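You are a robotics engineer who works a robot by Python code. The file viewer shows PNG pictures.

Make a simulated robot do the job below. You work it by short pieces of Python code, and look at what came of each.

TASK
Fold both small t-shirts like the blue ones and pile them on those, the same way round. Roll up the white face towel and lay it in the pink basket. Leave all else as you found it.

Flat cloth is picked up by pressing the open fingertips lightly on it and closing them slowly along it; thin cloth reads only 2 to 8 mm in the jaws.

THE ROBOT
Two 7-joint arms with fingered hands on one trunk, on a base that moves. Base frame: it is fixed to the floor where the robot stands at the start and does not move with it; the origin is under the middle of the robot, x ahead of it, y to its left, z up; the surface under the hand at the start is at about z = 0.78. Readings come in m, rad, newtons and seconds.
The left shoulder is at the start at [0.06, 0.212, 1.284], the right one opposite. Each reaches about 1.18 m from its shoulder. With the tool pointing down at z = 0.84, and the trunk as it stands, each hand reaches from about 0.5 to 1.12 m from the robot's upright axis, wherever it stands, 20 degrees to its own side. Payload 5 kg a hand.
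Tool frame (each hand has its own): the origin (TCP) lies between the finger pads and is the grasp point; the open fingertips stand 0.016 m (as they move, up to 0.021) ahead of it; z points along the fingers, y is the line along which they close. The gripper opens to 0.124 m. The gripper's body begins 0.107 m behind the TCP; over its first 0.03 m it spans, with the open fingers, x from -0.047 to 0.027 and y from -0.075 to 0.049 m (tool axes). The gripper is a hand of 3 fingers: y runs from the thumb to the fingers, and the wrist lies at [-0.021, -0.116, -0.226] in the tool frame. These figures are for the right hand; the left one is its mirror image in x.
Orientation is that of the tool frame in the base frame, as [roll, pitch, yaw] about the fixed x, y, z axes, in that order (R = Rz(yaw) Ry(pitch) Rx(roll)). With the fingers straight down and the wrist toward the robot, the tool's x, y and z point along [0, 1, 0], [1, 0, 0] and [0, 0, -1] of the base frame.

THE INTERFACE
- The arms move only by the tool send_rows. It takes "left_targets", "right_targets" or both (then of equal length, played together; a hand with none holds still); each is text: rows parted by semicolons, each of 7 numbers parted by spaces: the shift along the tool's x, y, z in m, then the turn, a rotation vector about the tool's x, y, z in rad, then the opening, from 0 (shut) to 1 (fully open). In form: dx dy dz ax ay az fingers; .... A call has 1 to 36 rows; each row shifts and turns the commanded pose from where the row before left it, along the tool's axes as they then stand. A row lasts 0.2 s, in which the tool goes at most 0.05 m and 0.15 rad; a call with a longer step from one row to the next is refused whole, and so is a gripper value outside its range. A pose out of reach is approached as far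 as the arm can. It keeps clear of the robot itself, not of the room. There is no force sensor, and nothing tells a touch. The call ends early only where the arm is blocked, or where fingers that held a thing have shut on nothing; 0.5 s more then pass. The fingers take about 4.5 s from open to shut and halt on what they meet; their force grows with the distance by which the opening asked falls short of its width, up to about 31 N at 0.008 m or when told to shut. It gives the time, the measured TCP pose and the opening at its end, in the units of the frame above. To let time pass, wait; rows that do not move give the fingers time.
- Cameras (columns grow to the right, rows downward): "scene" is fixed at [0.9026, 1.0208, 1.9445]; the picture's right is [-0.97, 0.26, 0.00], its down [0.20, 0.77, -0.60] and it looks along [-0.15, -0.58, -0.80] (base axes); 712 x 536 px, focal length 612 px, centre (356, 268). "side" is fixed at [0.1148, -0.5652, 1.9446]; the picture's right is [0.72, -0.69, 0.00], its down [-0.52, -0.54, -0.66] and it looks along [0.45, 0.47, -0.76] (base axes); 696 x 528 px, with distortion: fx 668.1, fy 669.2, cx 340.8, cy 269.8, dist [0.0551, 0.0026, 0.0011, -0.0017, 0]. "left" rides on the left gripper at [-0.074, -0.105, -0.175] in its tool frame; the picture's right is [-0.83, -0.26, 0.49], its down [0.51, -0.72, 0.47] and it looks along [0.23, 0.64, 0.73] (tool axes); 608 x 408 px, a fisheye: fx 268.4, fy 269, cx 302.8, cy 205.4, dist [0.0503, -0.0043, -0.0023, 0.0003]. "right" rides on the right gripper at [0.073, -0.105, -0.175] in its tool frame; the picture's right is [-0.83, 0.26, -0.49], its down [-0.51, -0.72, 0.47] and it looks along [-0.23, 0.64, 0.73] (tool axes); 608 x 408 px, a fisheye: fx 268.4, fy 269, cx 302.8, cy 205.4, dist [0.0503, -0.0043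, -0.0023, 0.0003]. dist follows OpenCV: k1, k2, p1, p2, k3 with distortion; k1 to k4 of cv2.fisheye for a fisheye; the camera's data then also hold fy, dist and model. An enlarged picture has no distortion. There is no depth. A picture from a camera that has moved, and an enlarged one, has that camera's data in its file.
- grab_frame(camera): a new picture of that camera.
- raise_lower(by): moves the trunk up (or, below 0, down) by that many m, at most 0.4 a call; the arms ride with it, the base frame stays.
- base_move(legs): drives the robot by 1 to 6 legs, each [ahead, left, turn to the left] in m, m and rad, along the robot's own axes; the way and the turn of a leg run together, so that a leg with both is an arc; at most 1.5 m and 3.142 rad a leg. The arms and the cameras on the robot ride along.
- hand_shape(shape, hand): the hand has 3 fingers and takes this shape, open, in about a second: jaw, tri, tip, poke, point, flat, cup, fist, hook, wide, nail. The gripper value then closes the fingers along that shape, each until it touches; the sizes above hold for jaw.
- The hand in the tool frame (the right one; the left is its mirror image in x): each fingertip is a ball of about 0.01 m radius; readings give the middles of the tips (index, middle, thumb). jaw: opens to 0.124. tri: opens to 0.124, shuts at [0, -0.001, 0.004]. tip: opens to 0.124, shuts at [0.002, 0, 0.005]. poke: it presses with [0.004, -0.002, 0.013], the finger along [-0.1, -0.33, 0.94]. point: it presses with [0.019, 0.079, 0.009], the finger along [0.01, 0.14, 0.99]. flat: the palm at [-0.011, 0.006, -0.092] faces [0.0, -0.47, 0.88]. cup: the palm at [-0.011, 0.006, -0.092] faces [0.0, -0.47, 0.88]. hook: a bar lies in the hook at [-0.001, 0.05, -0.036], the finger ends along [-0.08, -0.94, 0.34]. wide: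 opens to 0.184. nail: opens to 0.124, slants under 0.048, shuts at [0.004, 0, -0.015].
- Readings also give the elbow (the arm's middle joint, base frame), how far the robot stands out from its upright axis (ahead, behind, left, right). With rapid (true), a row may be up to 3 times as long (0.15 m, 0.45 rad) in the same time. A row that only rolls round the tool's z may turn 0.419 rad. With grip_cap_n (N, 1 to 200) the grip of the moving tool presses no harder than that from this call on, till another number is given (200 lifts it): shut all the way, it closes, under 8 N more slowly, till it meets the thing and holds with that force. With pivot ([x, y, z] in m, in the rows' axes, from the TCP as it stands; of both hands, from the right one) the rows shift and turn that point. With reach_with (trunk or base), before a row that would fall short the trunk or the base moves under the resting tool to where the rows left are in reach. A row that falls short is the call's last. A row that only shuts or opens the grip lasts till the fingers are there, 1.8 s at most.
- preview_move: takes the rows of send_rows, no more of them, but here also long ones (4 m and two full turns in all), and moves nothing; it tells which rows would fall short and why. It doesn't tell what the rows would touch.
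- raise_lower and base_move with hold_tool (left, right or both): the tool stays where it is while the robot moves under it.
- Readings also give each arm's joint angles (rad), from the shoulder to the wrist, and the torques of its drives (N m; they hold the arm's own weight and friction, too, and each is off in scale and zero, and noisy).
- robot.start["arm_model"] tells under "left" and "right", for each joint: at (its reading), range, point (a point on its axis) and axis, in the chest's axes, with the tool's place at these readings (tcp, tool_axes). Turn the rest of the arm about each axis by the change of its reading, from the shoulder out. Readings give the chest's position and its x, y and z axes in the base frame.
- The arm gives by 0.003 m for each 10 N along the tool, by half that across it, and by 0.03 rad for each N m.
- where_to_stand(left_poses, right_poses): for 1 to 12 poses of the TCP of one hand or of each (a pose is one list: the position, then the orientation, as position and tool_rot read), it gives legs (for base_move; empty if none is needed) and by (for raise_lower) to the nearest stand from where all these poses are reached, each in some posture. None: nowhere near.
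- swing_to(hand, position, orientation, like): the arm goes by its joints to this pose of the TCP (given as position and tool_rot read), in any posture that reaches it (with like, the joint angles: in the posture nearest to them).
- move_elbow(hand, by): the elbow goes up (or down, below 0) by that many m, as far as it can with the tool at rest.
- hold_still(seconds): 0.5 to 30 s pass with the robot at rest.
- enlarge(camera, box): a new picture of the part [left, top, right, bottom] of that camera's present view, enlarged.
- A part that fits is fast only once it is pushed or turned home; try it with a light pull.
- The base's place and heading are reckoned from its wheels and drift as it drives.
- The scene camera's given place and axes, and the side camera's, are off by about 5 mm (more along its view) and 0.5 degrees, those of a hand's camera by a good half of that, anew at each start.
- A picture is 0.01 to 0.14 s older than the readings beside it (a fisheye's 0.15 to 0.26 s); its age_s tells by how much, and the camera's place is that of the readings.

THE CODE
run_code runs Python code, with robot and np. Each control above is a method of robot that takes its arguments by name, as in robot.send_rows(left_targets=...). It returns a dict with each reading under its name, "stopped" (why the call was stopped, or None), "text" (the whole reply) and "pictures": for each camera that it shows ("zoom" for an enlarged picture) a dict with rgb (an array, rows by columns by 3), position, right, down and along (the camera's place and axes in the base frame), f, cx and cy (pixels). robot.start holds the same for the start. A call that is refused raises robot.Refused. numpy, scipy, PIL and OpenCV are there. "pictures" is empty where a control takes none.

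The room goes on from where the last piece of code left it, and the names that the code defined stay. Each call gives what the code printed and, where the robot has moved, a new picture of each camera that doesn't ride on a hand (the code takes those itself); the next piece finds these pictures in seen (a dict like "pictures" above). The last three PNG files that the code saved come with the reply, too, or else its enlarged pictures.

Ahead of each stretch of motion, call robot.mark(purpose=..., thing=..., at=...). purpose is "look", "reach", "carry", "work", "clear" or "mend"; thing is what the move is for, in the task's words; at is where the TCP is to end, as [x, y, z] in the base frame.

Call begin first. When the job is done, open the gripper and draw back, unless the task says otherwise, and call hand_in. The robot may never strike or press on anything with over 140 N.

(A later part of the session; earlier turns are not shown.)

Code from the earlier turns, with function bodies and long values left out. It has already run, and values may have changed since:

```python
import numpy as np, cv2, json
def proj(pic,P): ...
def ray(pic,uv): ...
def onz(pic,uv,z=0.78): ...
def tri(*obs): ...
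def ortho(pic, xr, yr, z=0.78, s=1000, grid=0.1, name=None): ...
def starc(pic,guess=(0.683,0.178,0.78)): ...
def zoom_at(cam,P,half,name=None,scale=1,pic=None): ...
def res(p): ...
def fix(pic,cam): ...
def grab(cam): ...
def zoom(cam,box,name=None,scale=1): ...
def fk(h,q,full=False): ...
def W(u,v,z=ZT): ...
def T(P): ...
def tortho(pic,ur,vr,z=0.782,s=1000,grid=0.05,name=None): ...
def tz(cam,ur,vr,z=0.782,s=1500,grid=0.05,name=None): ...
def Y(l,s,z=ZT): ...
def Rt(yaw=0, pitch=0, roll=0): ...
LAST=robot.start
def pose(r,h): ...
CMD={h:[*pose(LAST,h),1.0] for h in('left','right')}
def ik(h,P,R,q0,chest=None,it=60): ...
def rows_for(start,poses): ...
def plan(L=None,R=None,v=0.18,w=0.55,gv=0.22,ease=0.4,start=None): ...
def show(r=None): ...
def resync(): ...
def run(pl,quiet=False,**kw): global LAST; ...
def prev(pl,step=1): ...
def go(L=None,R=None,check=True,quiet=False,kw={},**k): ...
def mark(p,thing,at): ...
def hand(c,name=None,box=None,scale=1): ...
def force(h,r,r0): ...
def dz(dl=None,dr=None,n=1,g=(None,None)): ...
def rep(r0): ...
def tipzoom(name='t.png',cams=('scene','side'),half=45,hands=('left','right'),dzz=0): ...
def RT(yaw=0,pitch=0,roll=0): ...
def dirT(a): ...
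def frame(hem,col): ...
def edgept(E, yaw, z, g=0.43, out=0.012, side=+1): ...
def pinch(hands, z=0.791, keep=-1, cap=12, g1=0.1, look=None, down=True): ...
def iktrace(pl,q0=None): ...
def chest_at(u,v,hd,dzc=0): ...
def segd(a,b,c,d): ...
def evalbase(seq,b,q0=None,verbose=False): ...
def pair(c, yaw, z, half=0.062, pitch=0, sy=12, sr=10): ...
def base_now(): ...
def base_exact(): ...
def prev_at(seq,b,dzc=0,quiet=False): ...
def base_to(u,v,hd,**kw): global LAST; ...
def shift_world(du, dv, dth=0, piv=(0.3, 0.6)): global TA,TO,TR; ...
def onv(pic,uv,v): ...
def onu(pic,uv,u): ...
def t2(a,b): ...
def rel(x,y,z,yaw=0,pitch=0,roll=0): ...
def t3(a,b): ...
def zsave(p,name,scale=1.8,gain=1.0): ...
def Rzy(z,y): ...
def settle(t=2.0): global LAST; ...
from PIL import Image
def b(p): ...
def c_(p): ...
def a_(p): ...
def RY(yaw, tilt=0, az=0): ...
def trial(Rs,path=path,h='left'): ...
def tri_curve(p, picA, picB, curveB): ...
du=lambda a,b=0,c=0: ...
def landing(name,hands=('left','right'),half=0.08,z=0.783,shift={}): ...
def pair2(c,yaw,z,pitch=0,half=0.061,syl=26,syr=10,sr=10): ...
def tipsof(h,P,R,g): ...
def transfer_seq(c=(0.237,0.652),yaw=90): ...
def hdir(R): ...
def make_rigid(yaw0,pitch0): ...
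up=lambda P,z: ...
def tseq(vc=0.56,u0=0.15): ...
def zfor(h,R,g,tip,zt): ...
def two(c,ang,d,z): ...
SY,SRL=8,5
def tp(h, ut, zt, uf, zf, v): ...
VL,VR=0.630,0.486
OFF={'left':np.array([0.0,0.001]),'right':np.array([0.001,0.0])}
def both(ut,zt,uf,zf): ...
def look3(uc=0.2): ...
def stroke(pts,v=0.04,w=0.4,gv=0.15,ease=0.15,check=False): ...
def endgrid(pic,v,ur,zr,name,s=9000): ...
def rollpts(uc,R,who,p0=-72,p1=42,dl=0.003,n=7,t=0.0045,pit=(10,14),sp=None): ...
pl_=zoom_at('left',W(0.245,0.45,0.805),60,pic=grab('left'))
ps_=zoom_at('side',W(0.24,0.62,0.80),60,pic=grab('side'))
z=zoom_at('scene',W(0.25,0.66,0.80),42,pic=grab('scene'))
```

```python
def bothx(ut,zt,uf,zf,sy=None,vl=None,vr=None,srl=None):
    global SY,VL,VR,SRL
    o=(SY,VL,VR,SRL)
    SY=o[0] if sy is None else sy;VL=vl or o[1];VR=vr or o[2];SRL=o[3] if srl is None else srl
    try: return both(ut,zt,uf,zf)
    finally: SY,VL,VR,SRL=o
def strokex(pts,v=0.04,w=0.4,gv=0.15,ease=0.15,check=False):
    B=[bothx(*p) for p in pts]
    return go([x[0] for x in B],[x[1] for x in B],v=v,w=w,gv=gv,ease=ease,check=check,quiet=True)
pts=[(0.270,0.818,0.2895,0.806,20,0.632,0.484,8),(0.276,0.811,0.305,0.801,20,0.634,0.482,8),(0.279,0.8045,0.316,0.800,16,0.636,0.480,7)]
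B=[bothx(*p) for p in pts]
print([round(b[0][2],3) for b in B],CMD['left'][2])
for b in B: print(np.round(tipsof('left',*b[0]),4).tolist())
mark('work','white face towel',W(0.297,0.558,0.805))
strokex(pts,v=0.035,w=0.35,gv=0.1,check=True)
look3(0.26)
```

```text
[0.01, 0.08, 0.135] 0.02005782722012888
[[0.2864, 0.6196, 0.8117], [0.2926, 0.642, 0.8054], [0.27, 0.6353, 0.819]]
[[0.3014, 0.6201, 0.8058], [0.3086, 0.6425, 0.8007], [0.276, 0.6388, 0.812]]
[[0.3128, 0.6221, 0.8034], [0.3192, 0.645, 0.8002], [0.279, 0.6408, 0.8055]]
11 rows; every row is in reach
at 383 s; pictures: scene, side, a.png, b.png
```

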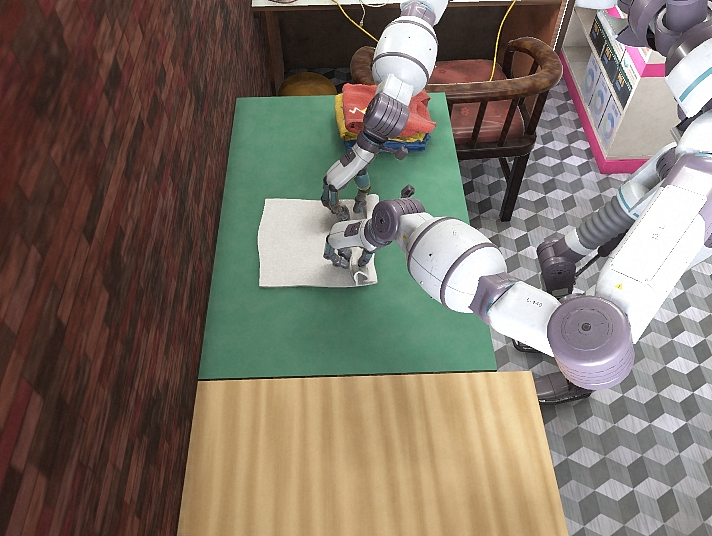

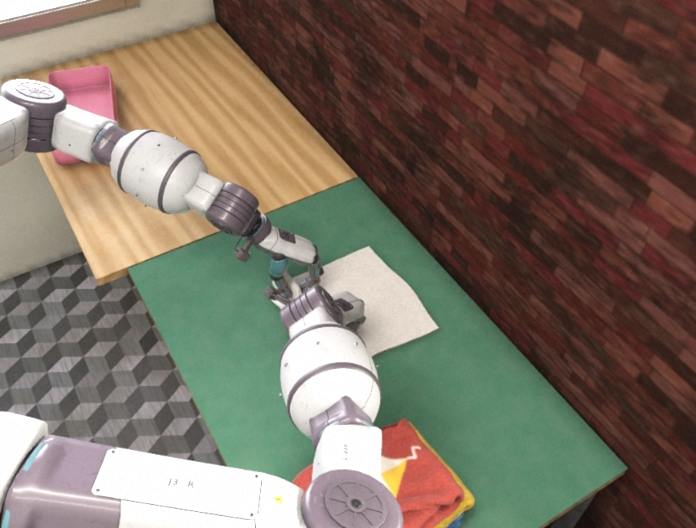

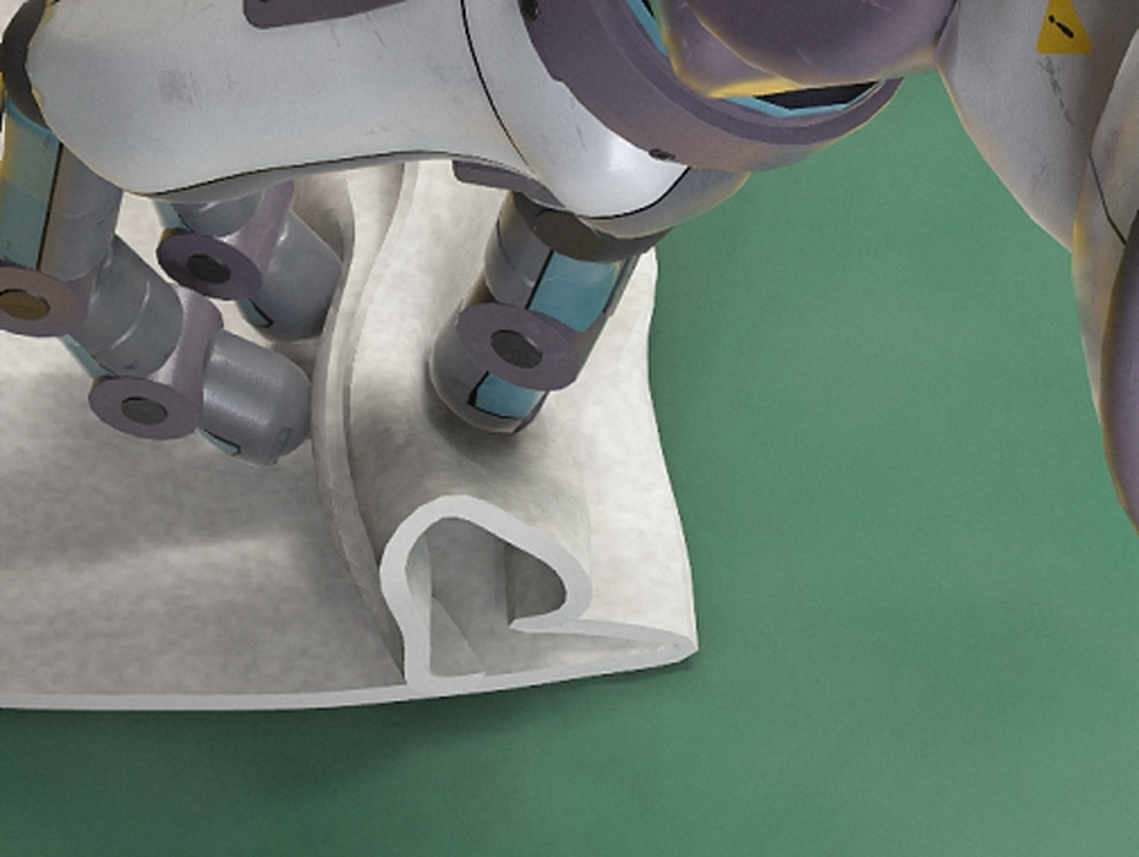

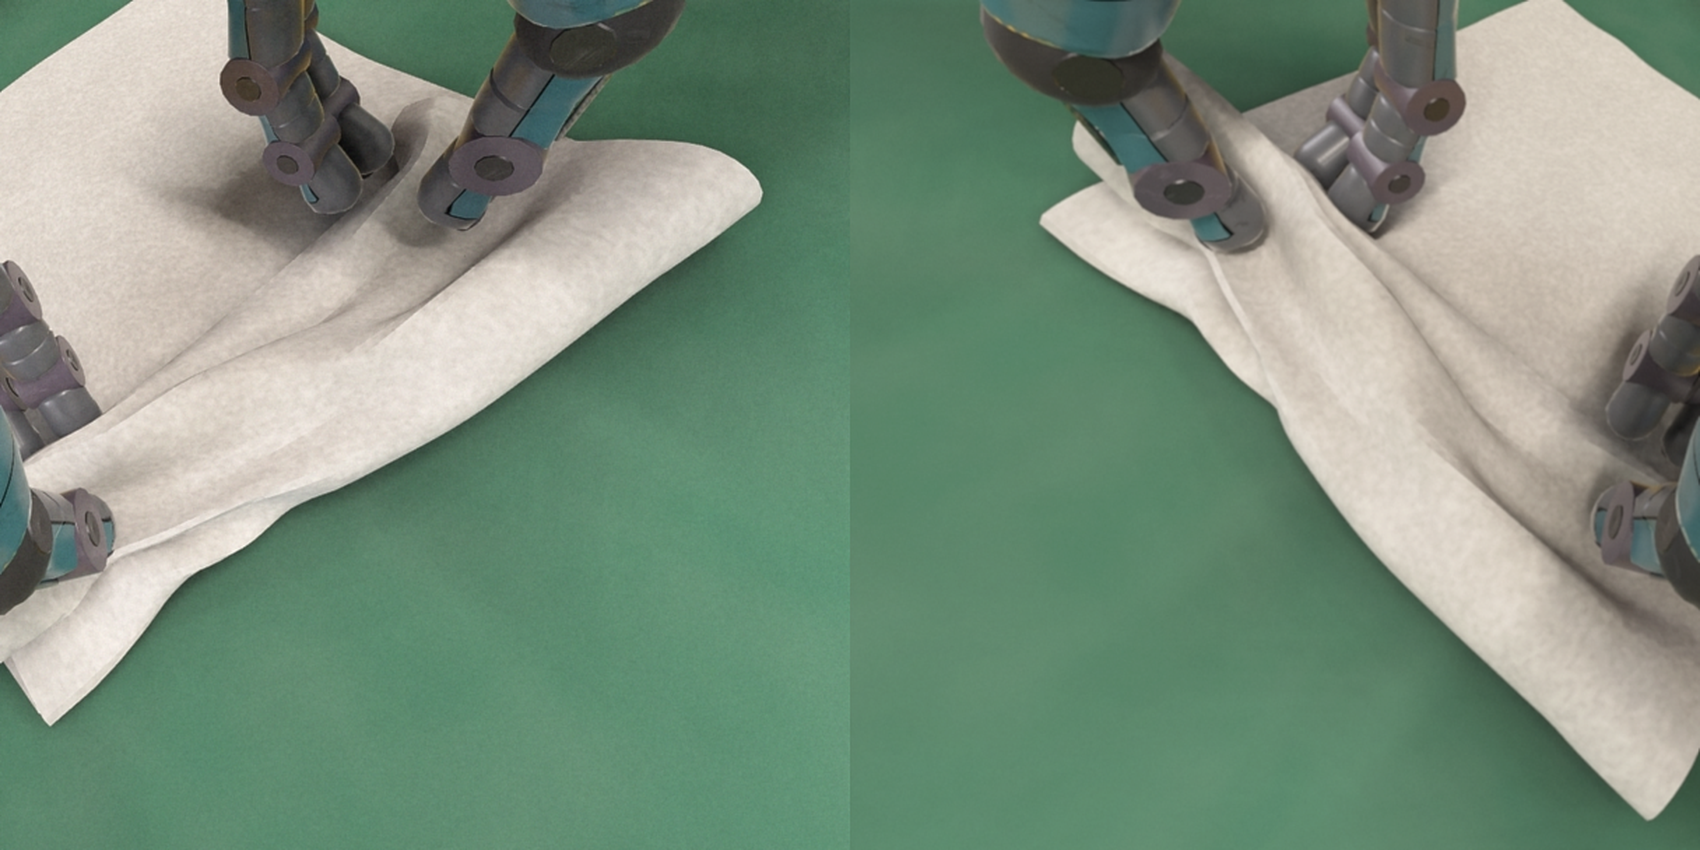

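```python
mark('reach','white face towel',W(0.265,0.555,0.815))
pts=[(0.275,0.818,0.320,0.804,14,0.636,0.478,6),(0.250,0.828,0.322,0.808,10,0.642,0.470,5),(0.222,0.822,0.320,0.808,8,0.648,0.462,5)]
strokex(pts,v=0.06,w=0.4,gv=0.25,check=True)
VL,VR=0.648,0.462
look3(0.27)
p=tz('scene',(0.16,0.40),(0.38,0.74),0.795,3000,0.02,'c.png')
```

```text
12 rows; every row is in reach
at 386 s; pictures: scene, side, a.png, b.png, c.png
```

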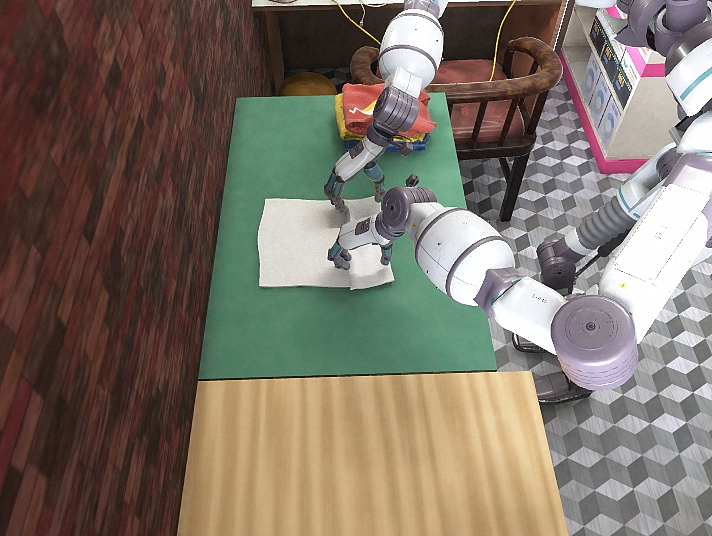

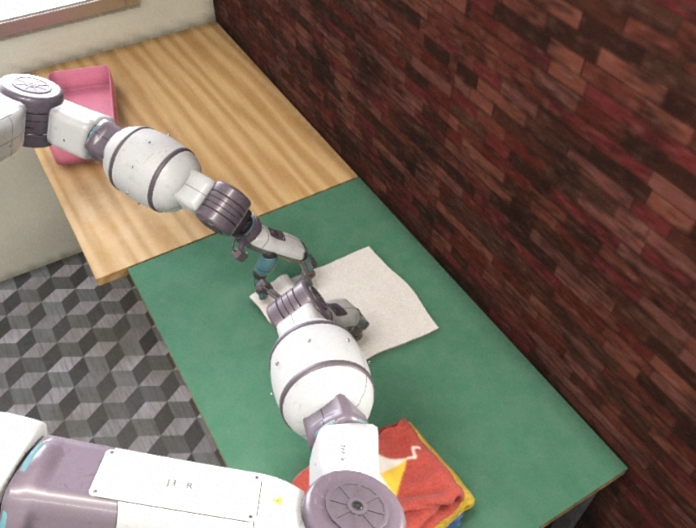

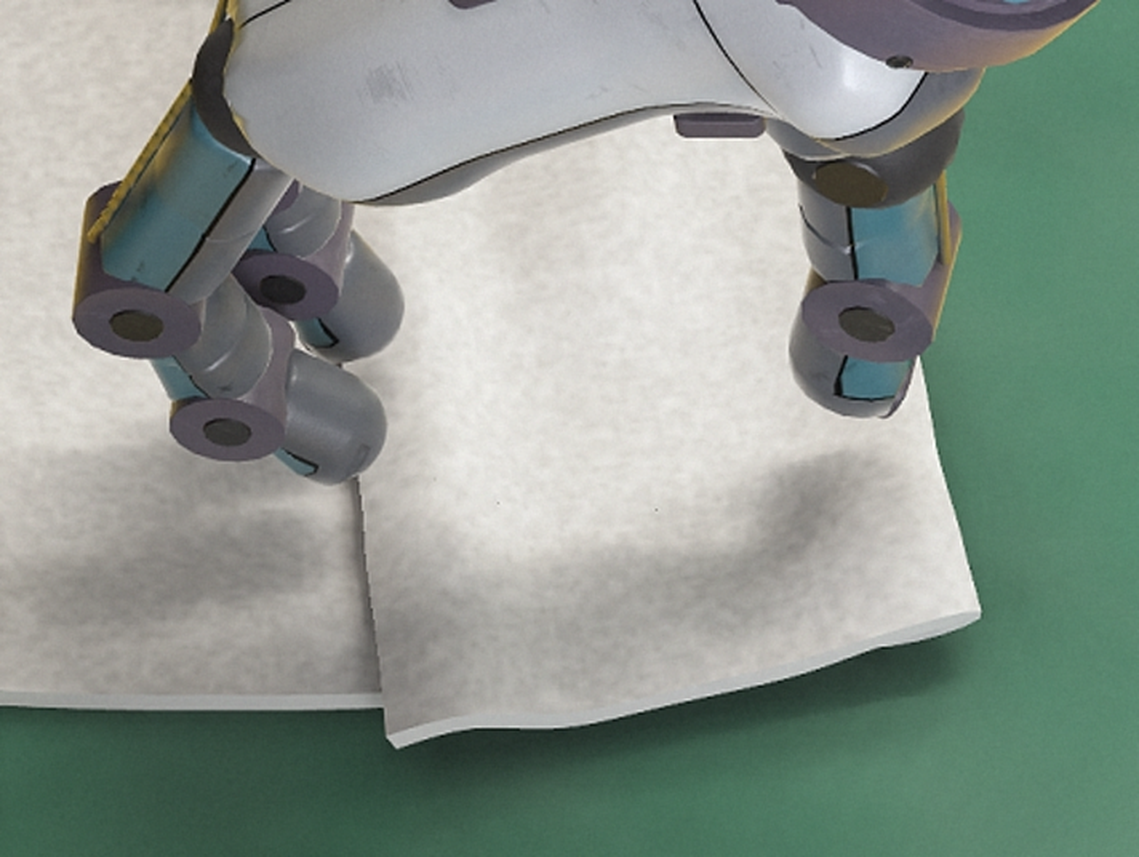

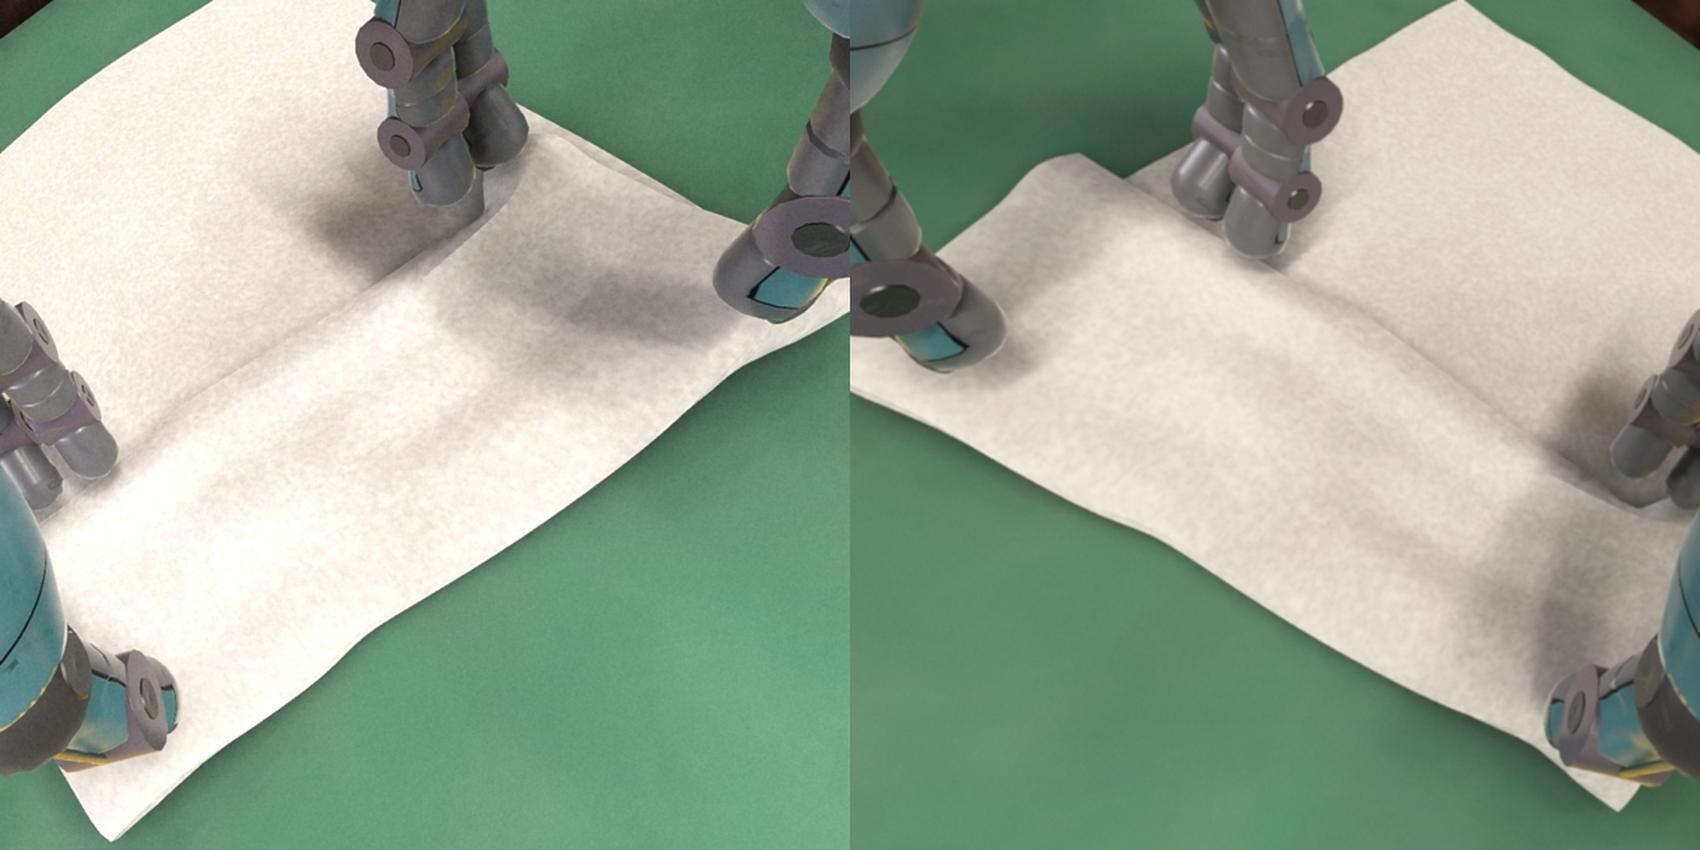

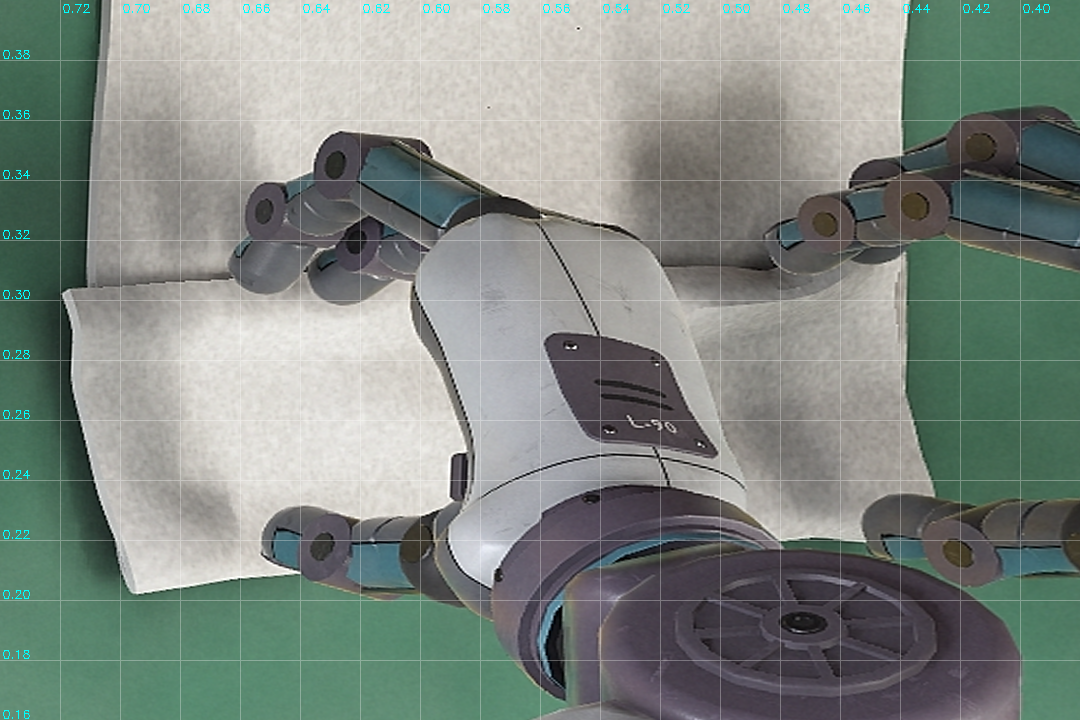

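```python
ims=[]
for h,vr in(('left',(0.40,0.72)),('right',(0.40,0.72))):
    p=zoom_at(h,W(0.26,0.56,0.787),190,pic=grab(h))
    tortho(p,(0.18,0.36),vr,0.787,3500,0.02,'tmp.png');ims.append(np.array(Image.open('tmp.png').convert('RGB')))
Image.fromarray(np.vstack(ims)).save('a.png')
z=zoom_at('scene',W(0.26,0.62,0.80),50,pic=grab('scene'));im=np.ascontiguousarray(z['rgb'].copy())
for h in('left','right'):
    P,R=pose(LAST,h)
    for t in LAST[h+'_fingertips']:
        q=proj(z,np.array([P+R@np.array(t)]))[0];cv2.circle(im,(int(q[0]),int(q[1])),3,(255,0,0),-1);print(h,np.round(T(P+R@np.array(t)),4))
Image.fromarray(im).resize((im.shape[1]*3//2,im.shape[0]*3//2),Image.LANCZOS).save('b.png')
print(T(z['position']))
```

```text
left [0.3167 0.6319 0.811 ]
left [0.3202 0.6553 0.8082]
left [0.2244 0.6532 0.8221]
right [0.3185 0.478  0.8106]
right [0.3216 0.4524 0.8079]
right [0.2246 0.4552 0.8213]
[0.30882269 1.51288445 1.9412635 ]
at 386 s; pictures: tmp.png, a.png, b.png
```

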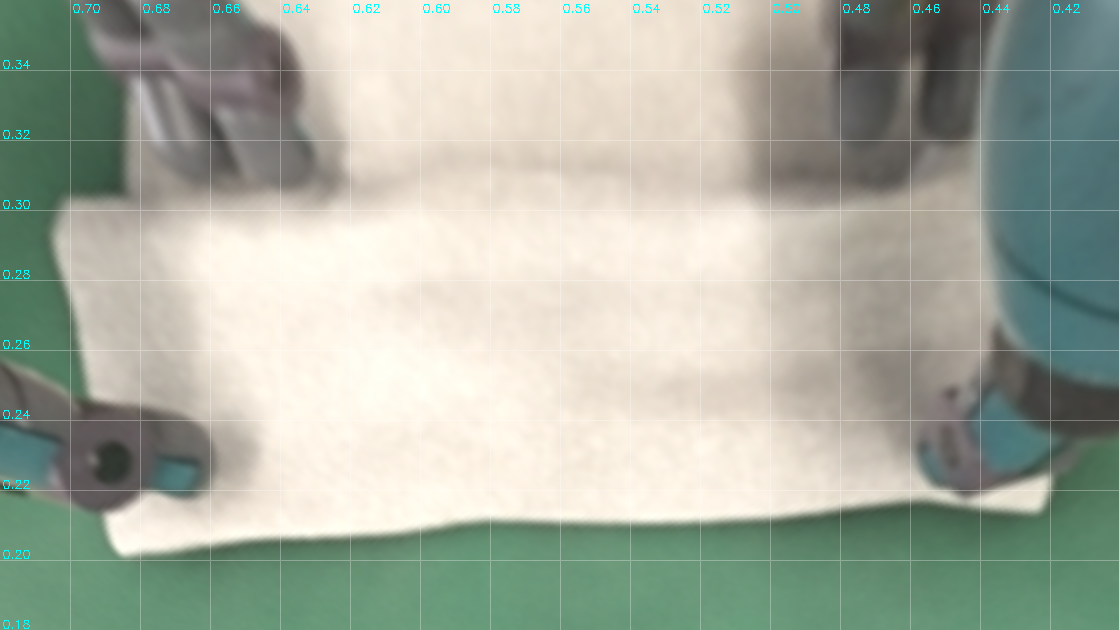

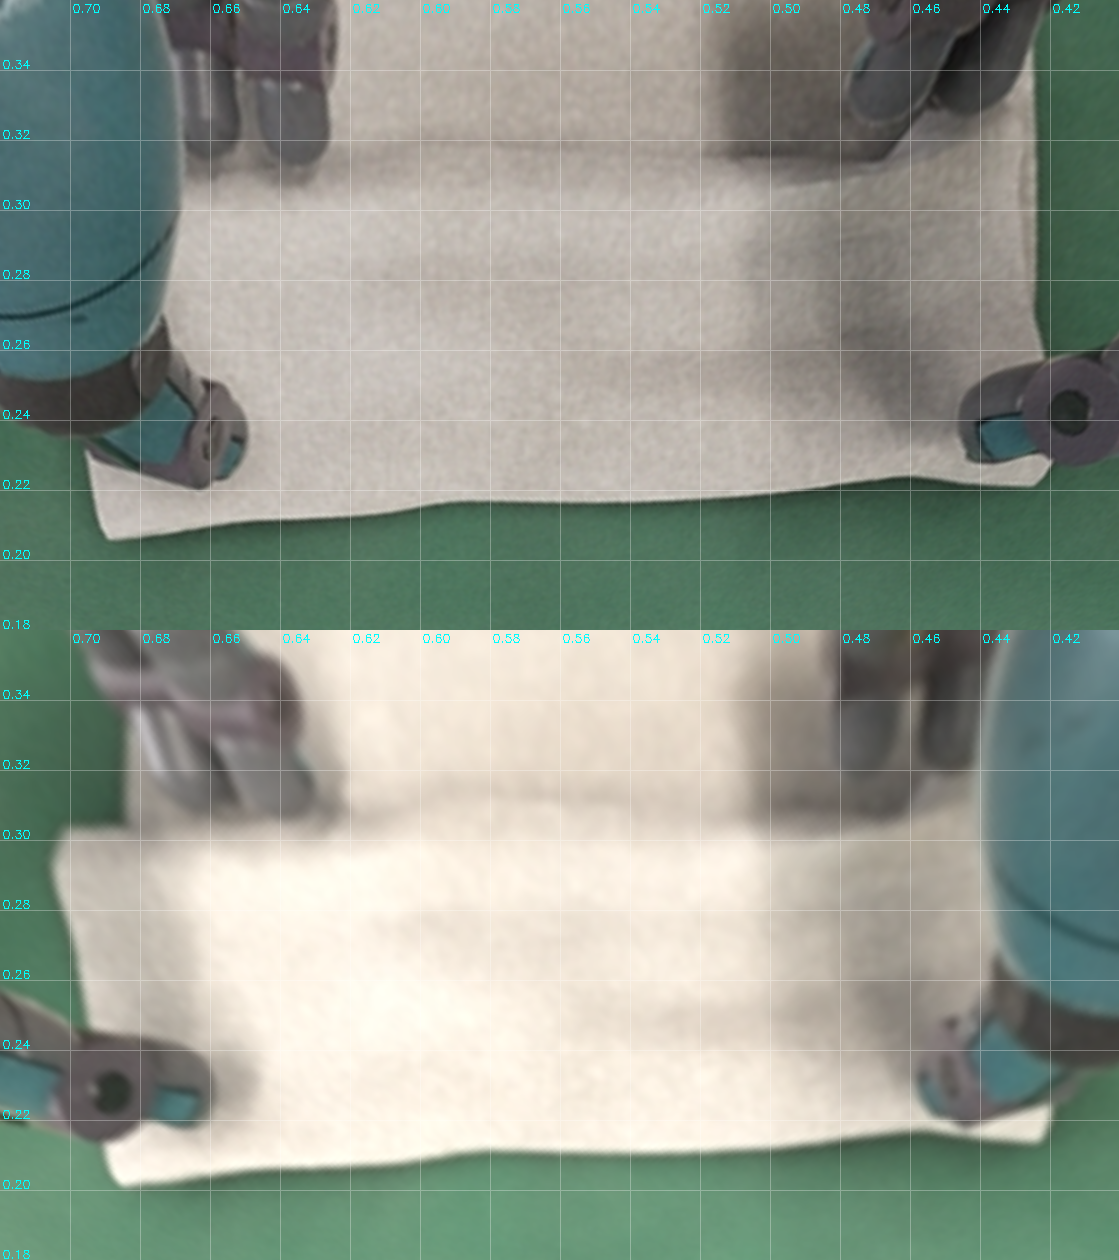

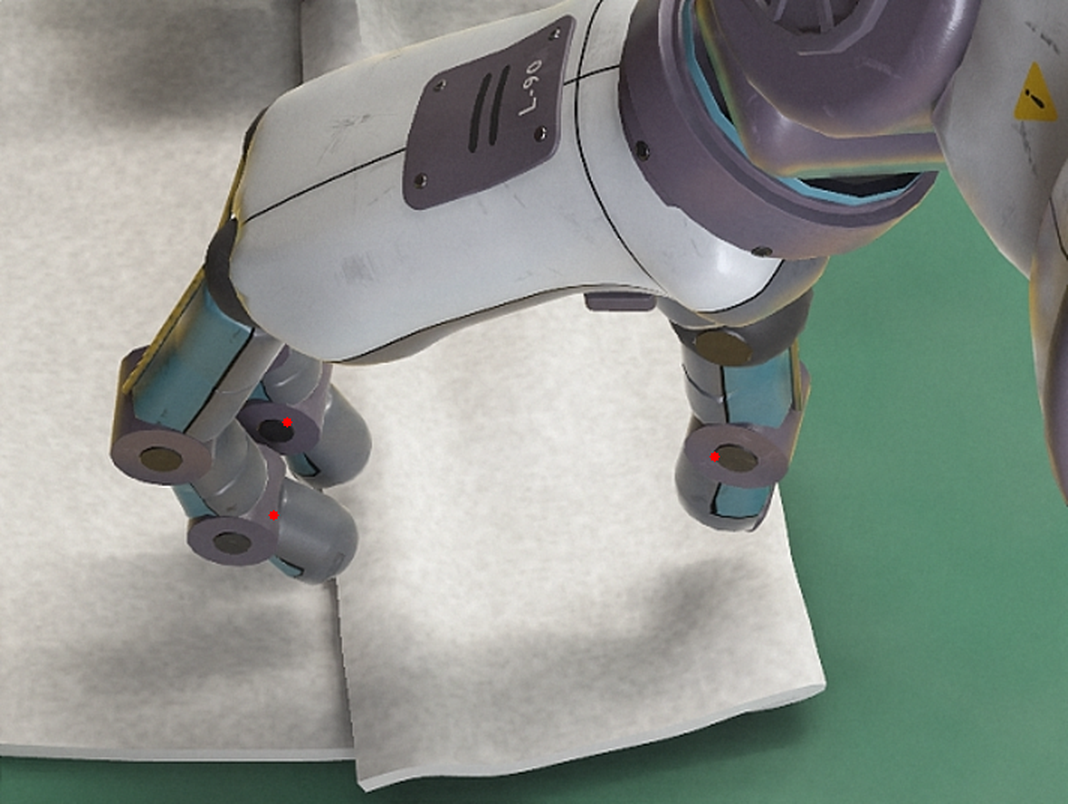

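```python
VL,VR=0.640,0.474
OFF['left']=np.array([0.,0.001]);OFF['right']=np.array([0.001,0.])
mark('reach','white face towel',W(0.264,0.557,0.797))
strokex([(0.224,0.810,0.305,0.809,5,0.640,0.474,5),(0.225,0.7940,0.304,0.7935,5,0.640,0.474,5)],v=0.04,gv=0.15)
mark('work','white face towel',W(0.243,0.557,0.797))
strokex([(0.225,0.7938,0.284,0.7933,7,0.640,0.474,5),(0.225,0.7938,0.264,0.7933,10,0.640,0.474,5)],v=0.03,gv=0.13)
rep(LAST);look3(0.25)
```

```text
left cmd 0.7992 z 0.7997 tips [0.797  0.7957 0.7979] w 0.0178 F [0. 0. 0.] [0. 0. 0. 0. 0. 0. 0.]
right cmd 0.7982 z 0.7992 tips [0.7972 0.7949 0.7971] w 0.0173 F [0. 0. 0.] [0. 0. 0. 0. 0. 0. 0.]
at 392 s; pictures: scene, side, a.png, b.png
```

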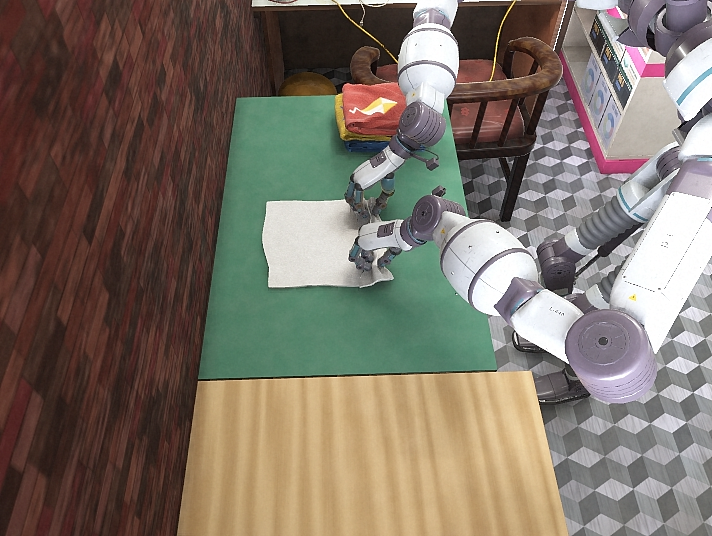

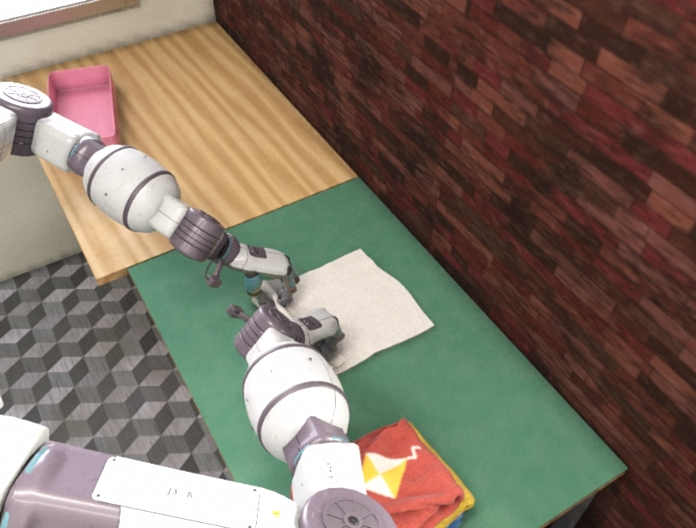

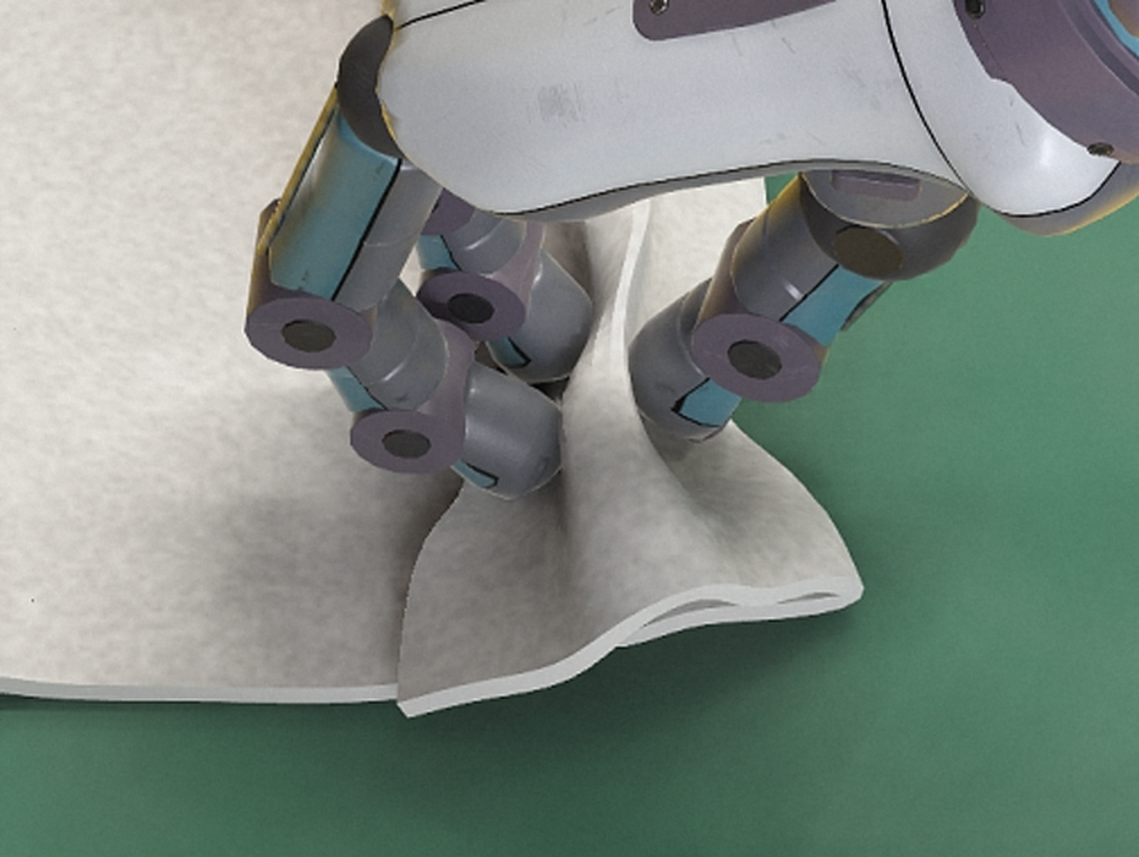

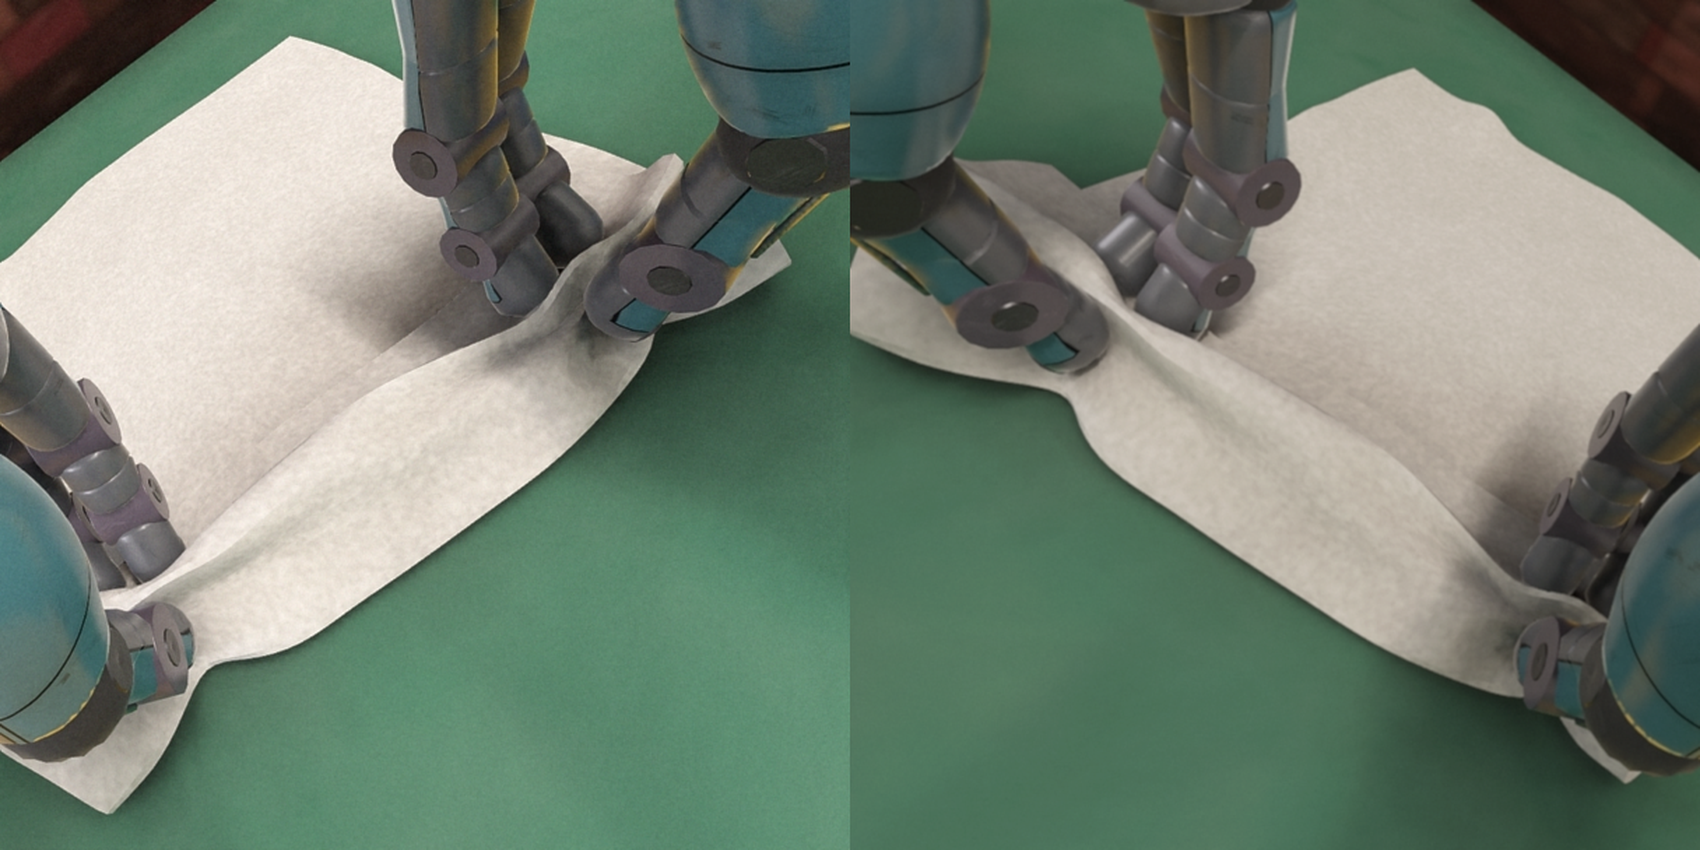

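```python
p=tz('scene',(0.40,0.56),(0.38,0.74),0.781,3000,0.02,'a.png')
p=tz('side',(0.40,0.56),(0.38,0.74),0.781,3000,0.02,'b.png')
ims=[]
for h in('left','right'):
    p=zoom_at(h,W(0.47,0.56,0.781),130,pic=grab(h))
    tortho(p,(0.40,0.56),(0.38,0.74),0.781,3000,0.02,'tmp.png');ims.append(np.array(Image.open('tmp.png').convert('RGB')))
import os
Image.fromarray(np.vstack(ims)).save('c.png');os.remove('tmp.png')
```

```text
at 392 s; pictures: a.png, b.png, c.png
```

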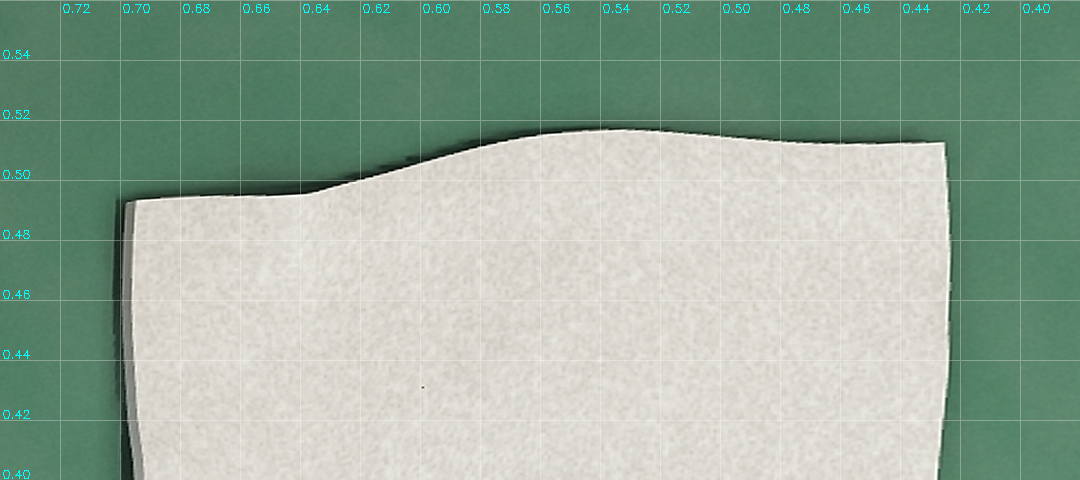

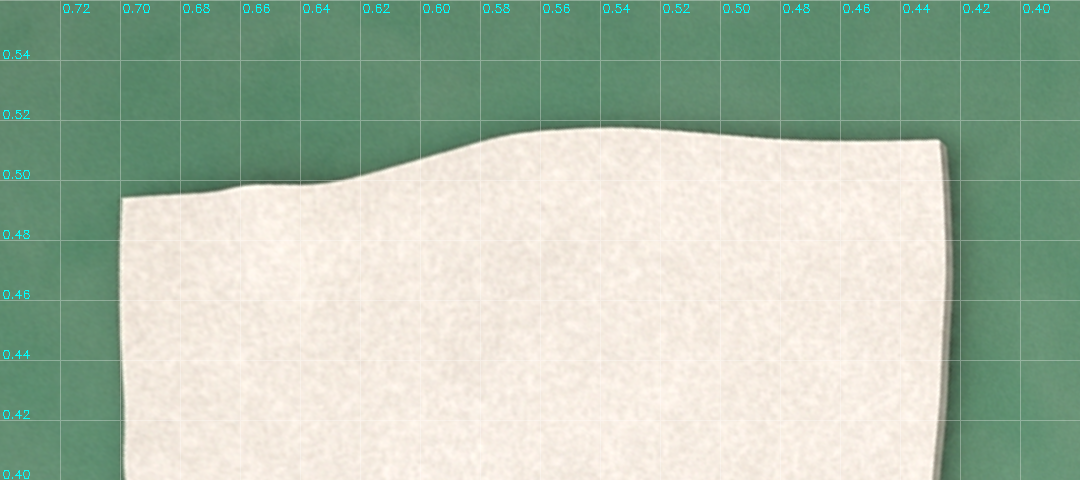

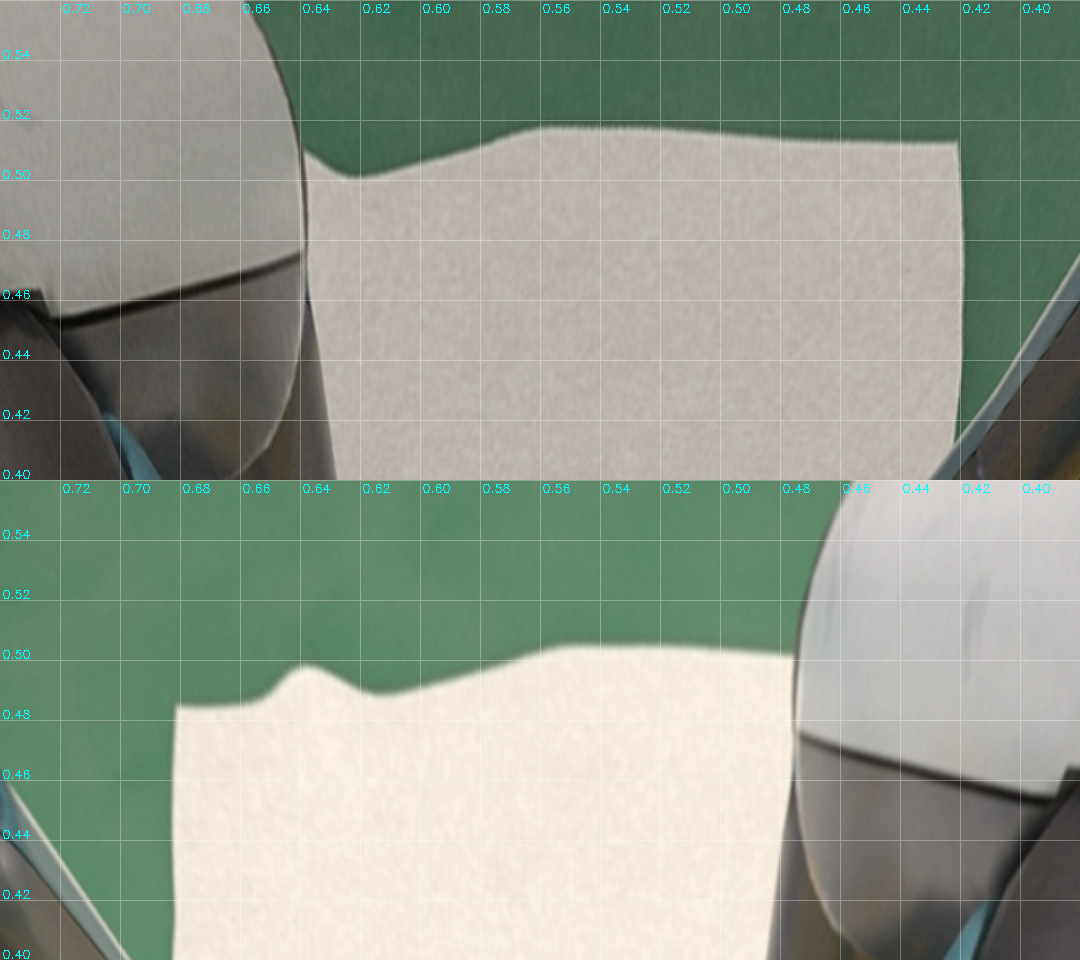

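```python
def tpx(h,ut,zt,uf,zf,v,sy=8,srl=5):
    global SY,SRL
    o=(SY,SRL);SY,SRL=sy,srl
    try: return tp(h,ut+OFF[h][0],zt+OFF[h][1],uf+OFF[h][0],zf+OFF[h][1],v)
    finally: SY,SRL=o
a=bothx(0.222,0.803,0.270,0.803,10,0.640,0.474,5);b=bothx(0.235,0.835,0.295,0.835,8,0.642,0.472,5)
cL=tpx('left',0.36,0.835,0.44,0.835,0.652,4,3);cR=tpx('right',0.37,0.835,0.45,0.835,0.461,4,3)
dL=tpx('left',0.411,0.812,0.491,0.812,0.655,4,3);dR=tpx('right',0.426,0.812,0.506,0.812,0.457,4,3)
mark('reach','white face towel',W(0.458,0.556,0.815))
go([a[0],b[0],cL,dL],[a[1],b[1],cR,dR],v=[0.05,0.12,0.16,0.12],gv=0.2,ease=0.3,quiet=True)
landing('a.png',half=0.08,z=0.782)
p=tz('scene',(0.16,0.56),(0.38,0.74),0.781,2500,0.02,'b.png')
```

```text
13 rows; every row is in reach
at 395 s; pictures: scene, side, tmp.png, a.png, b.png
```

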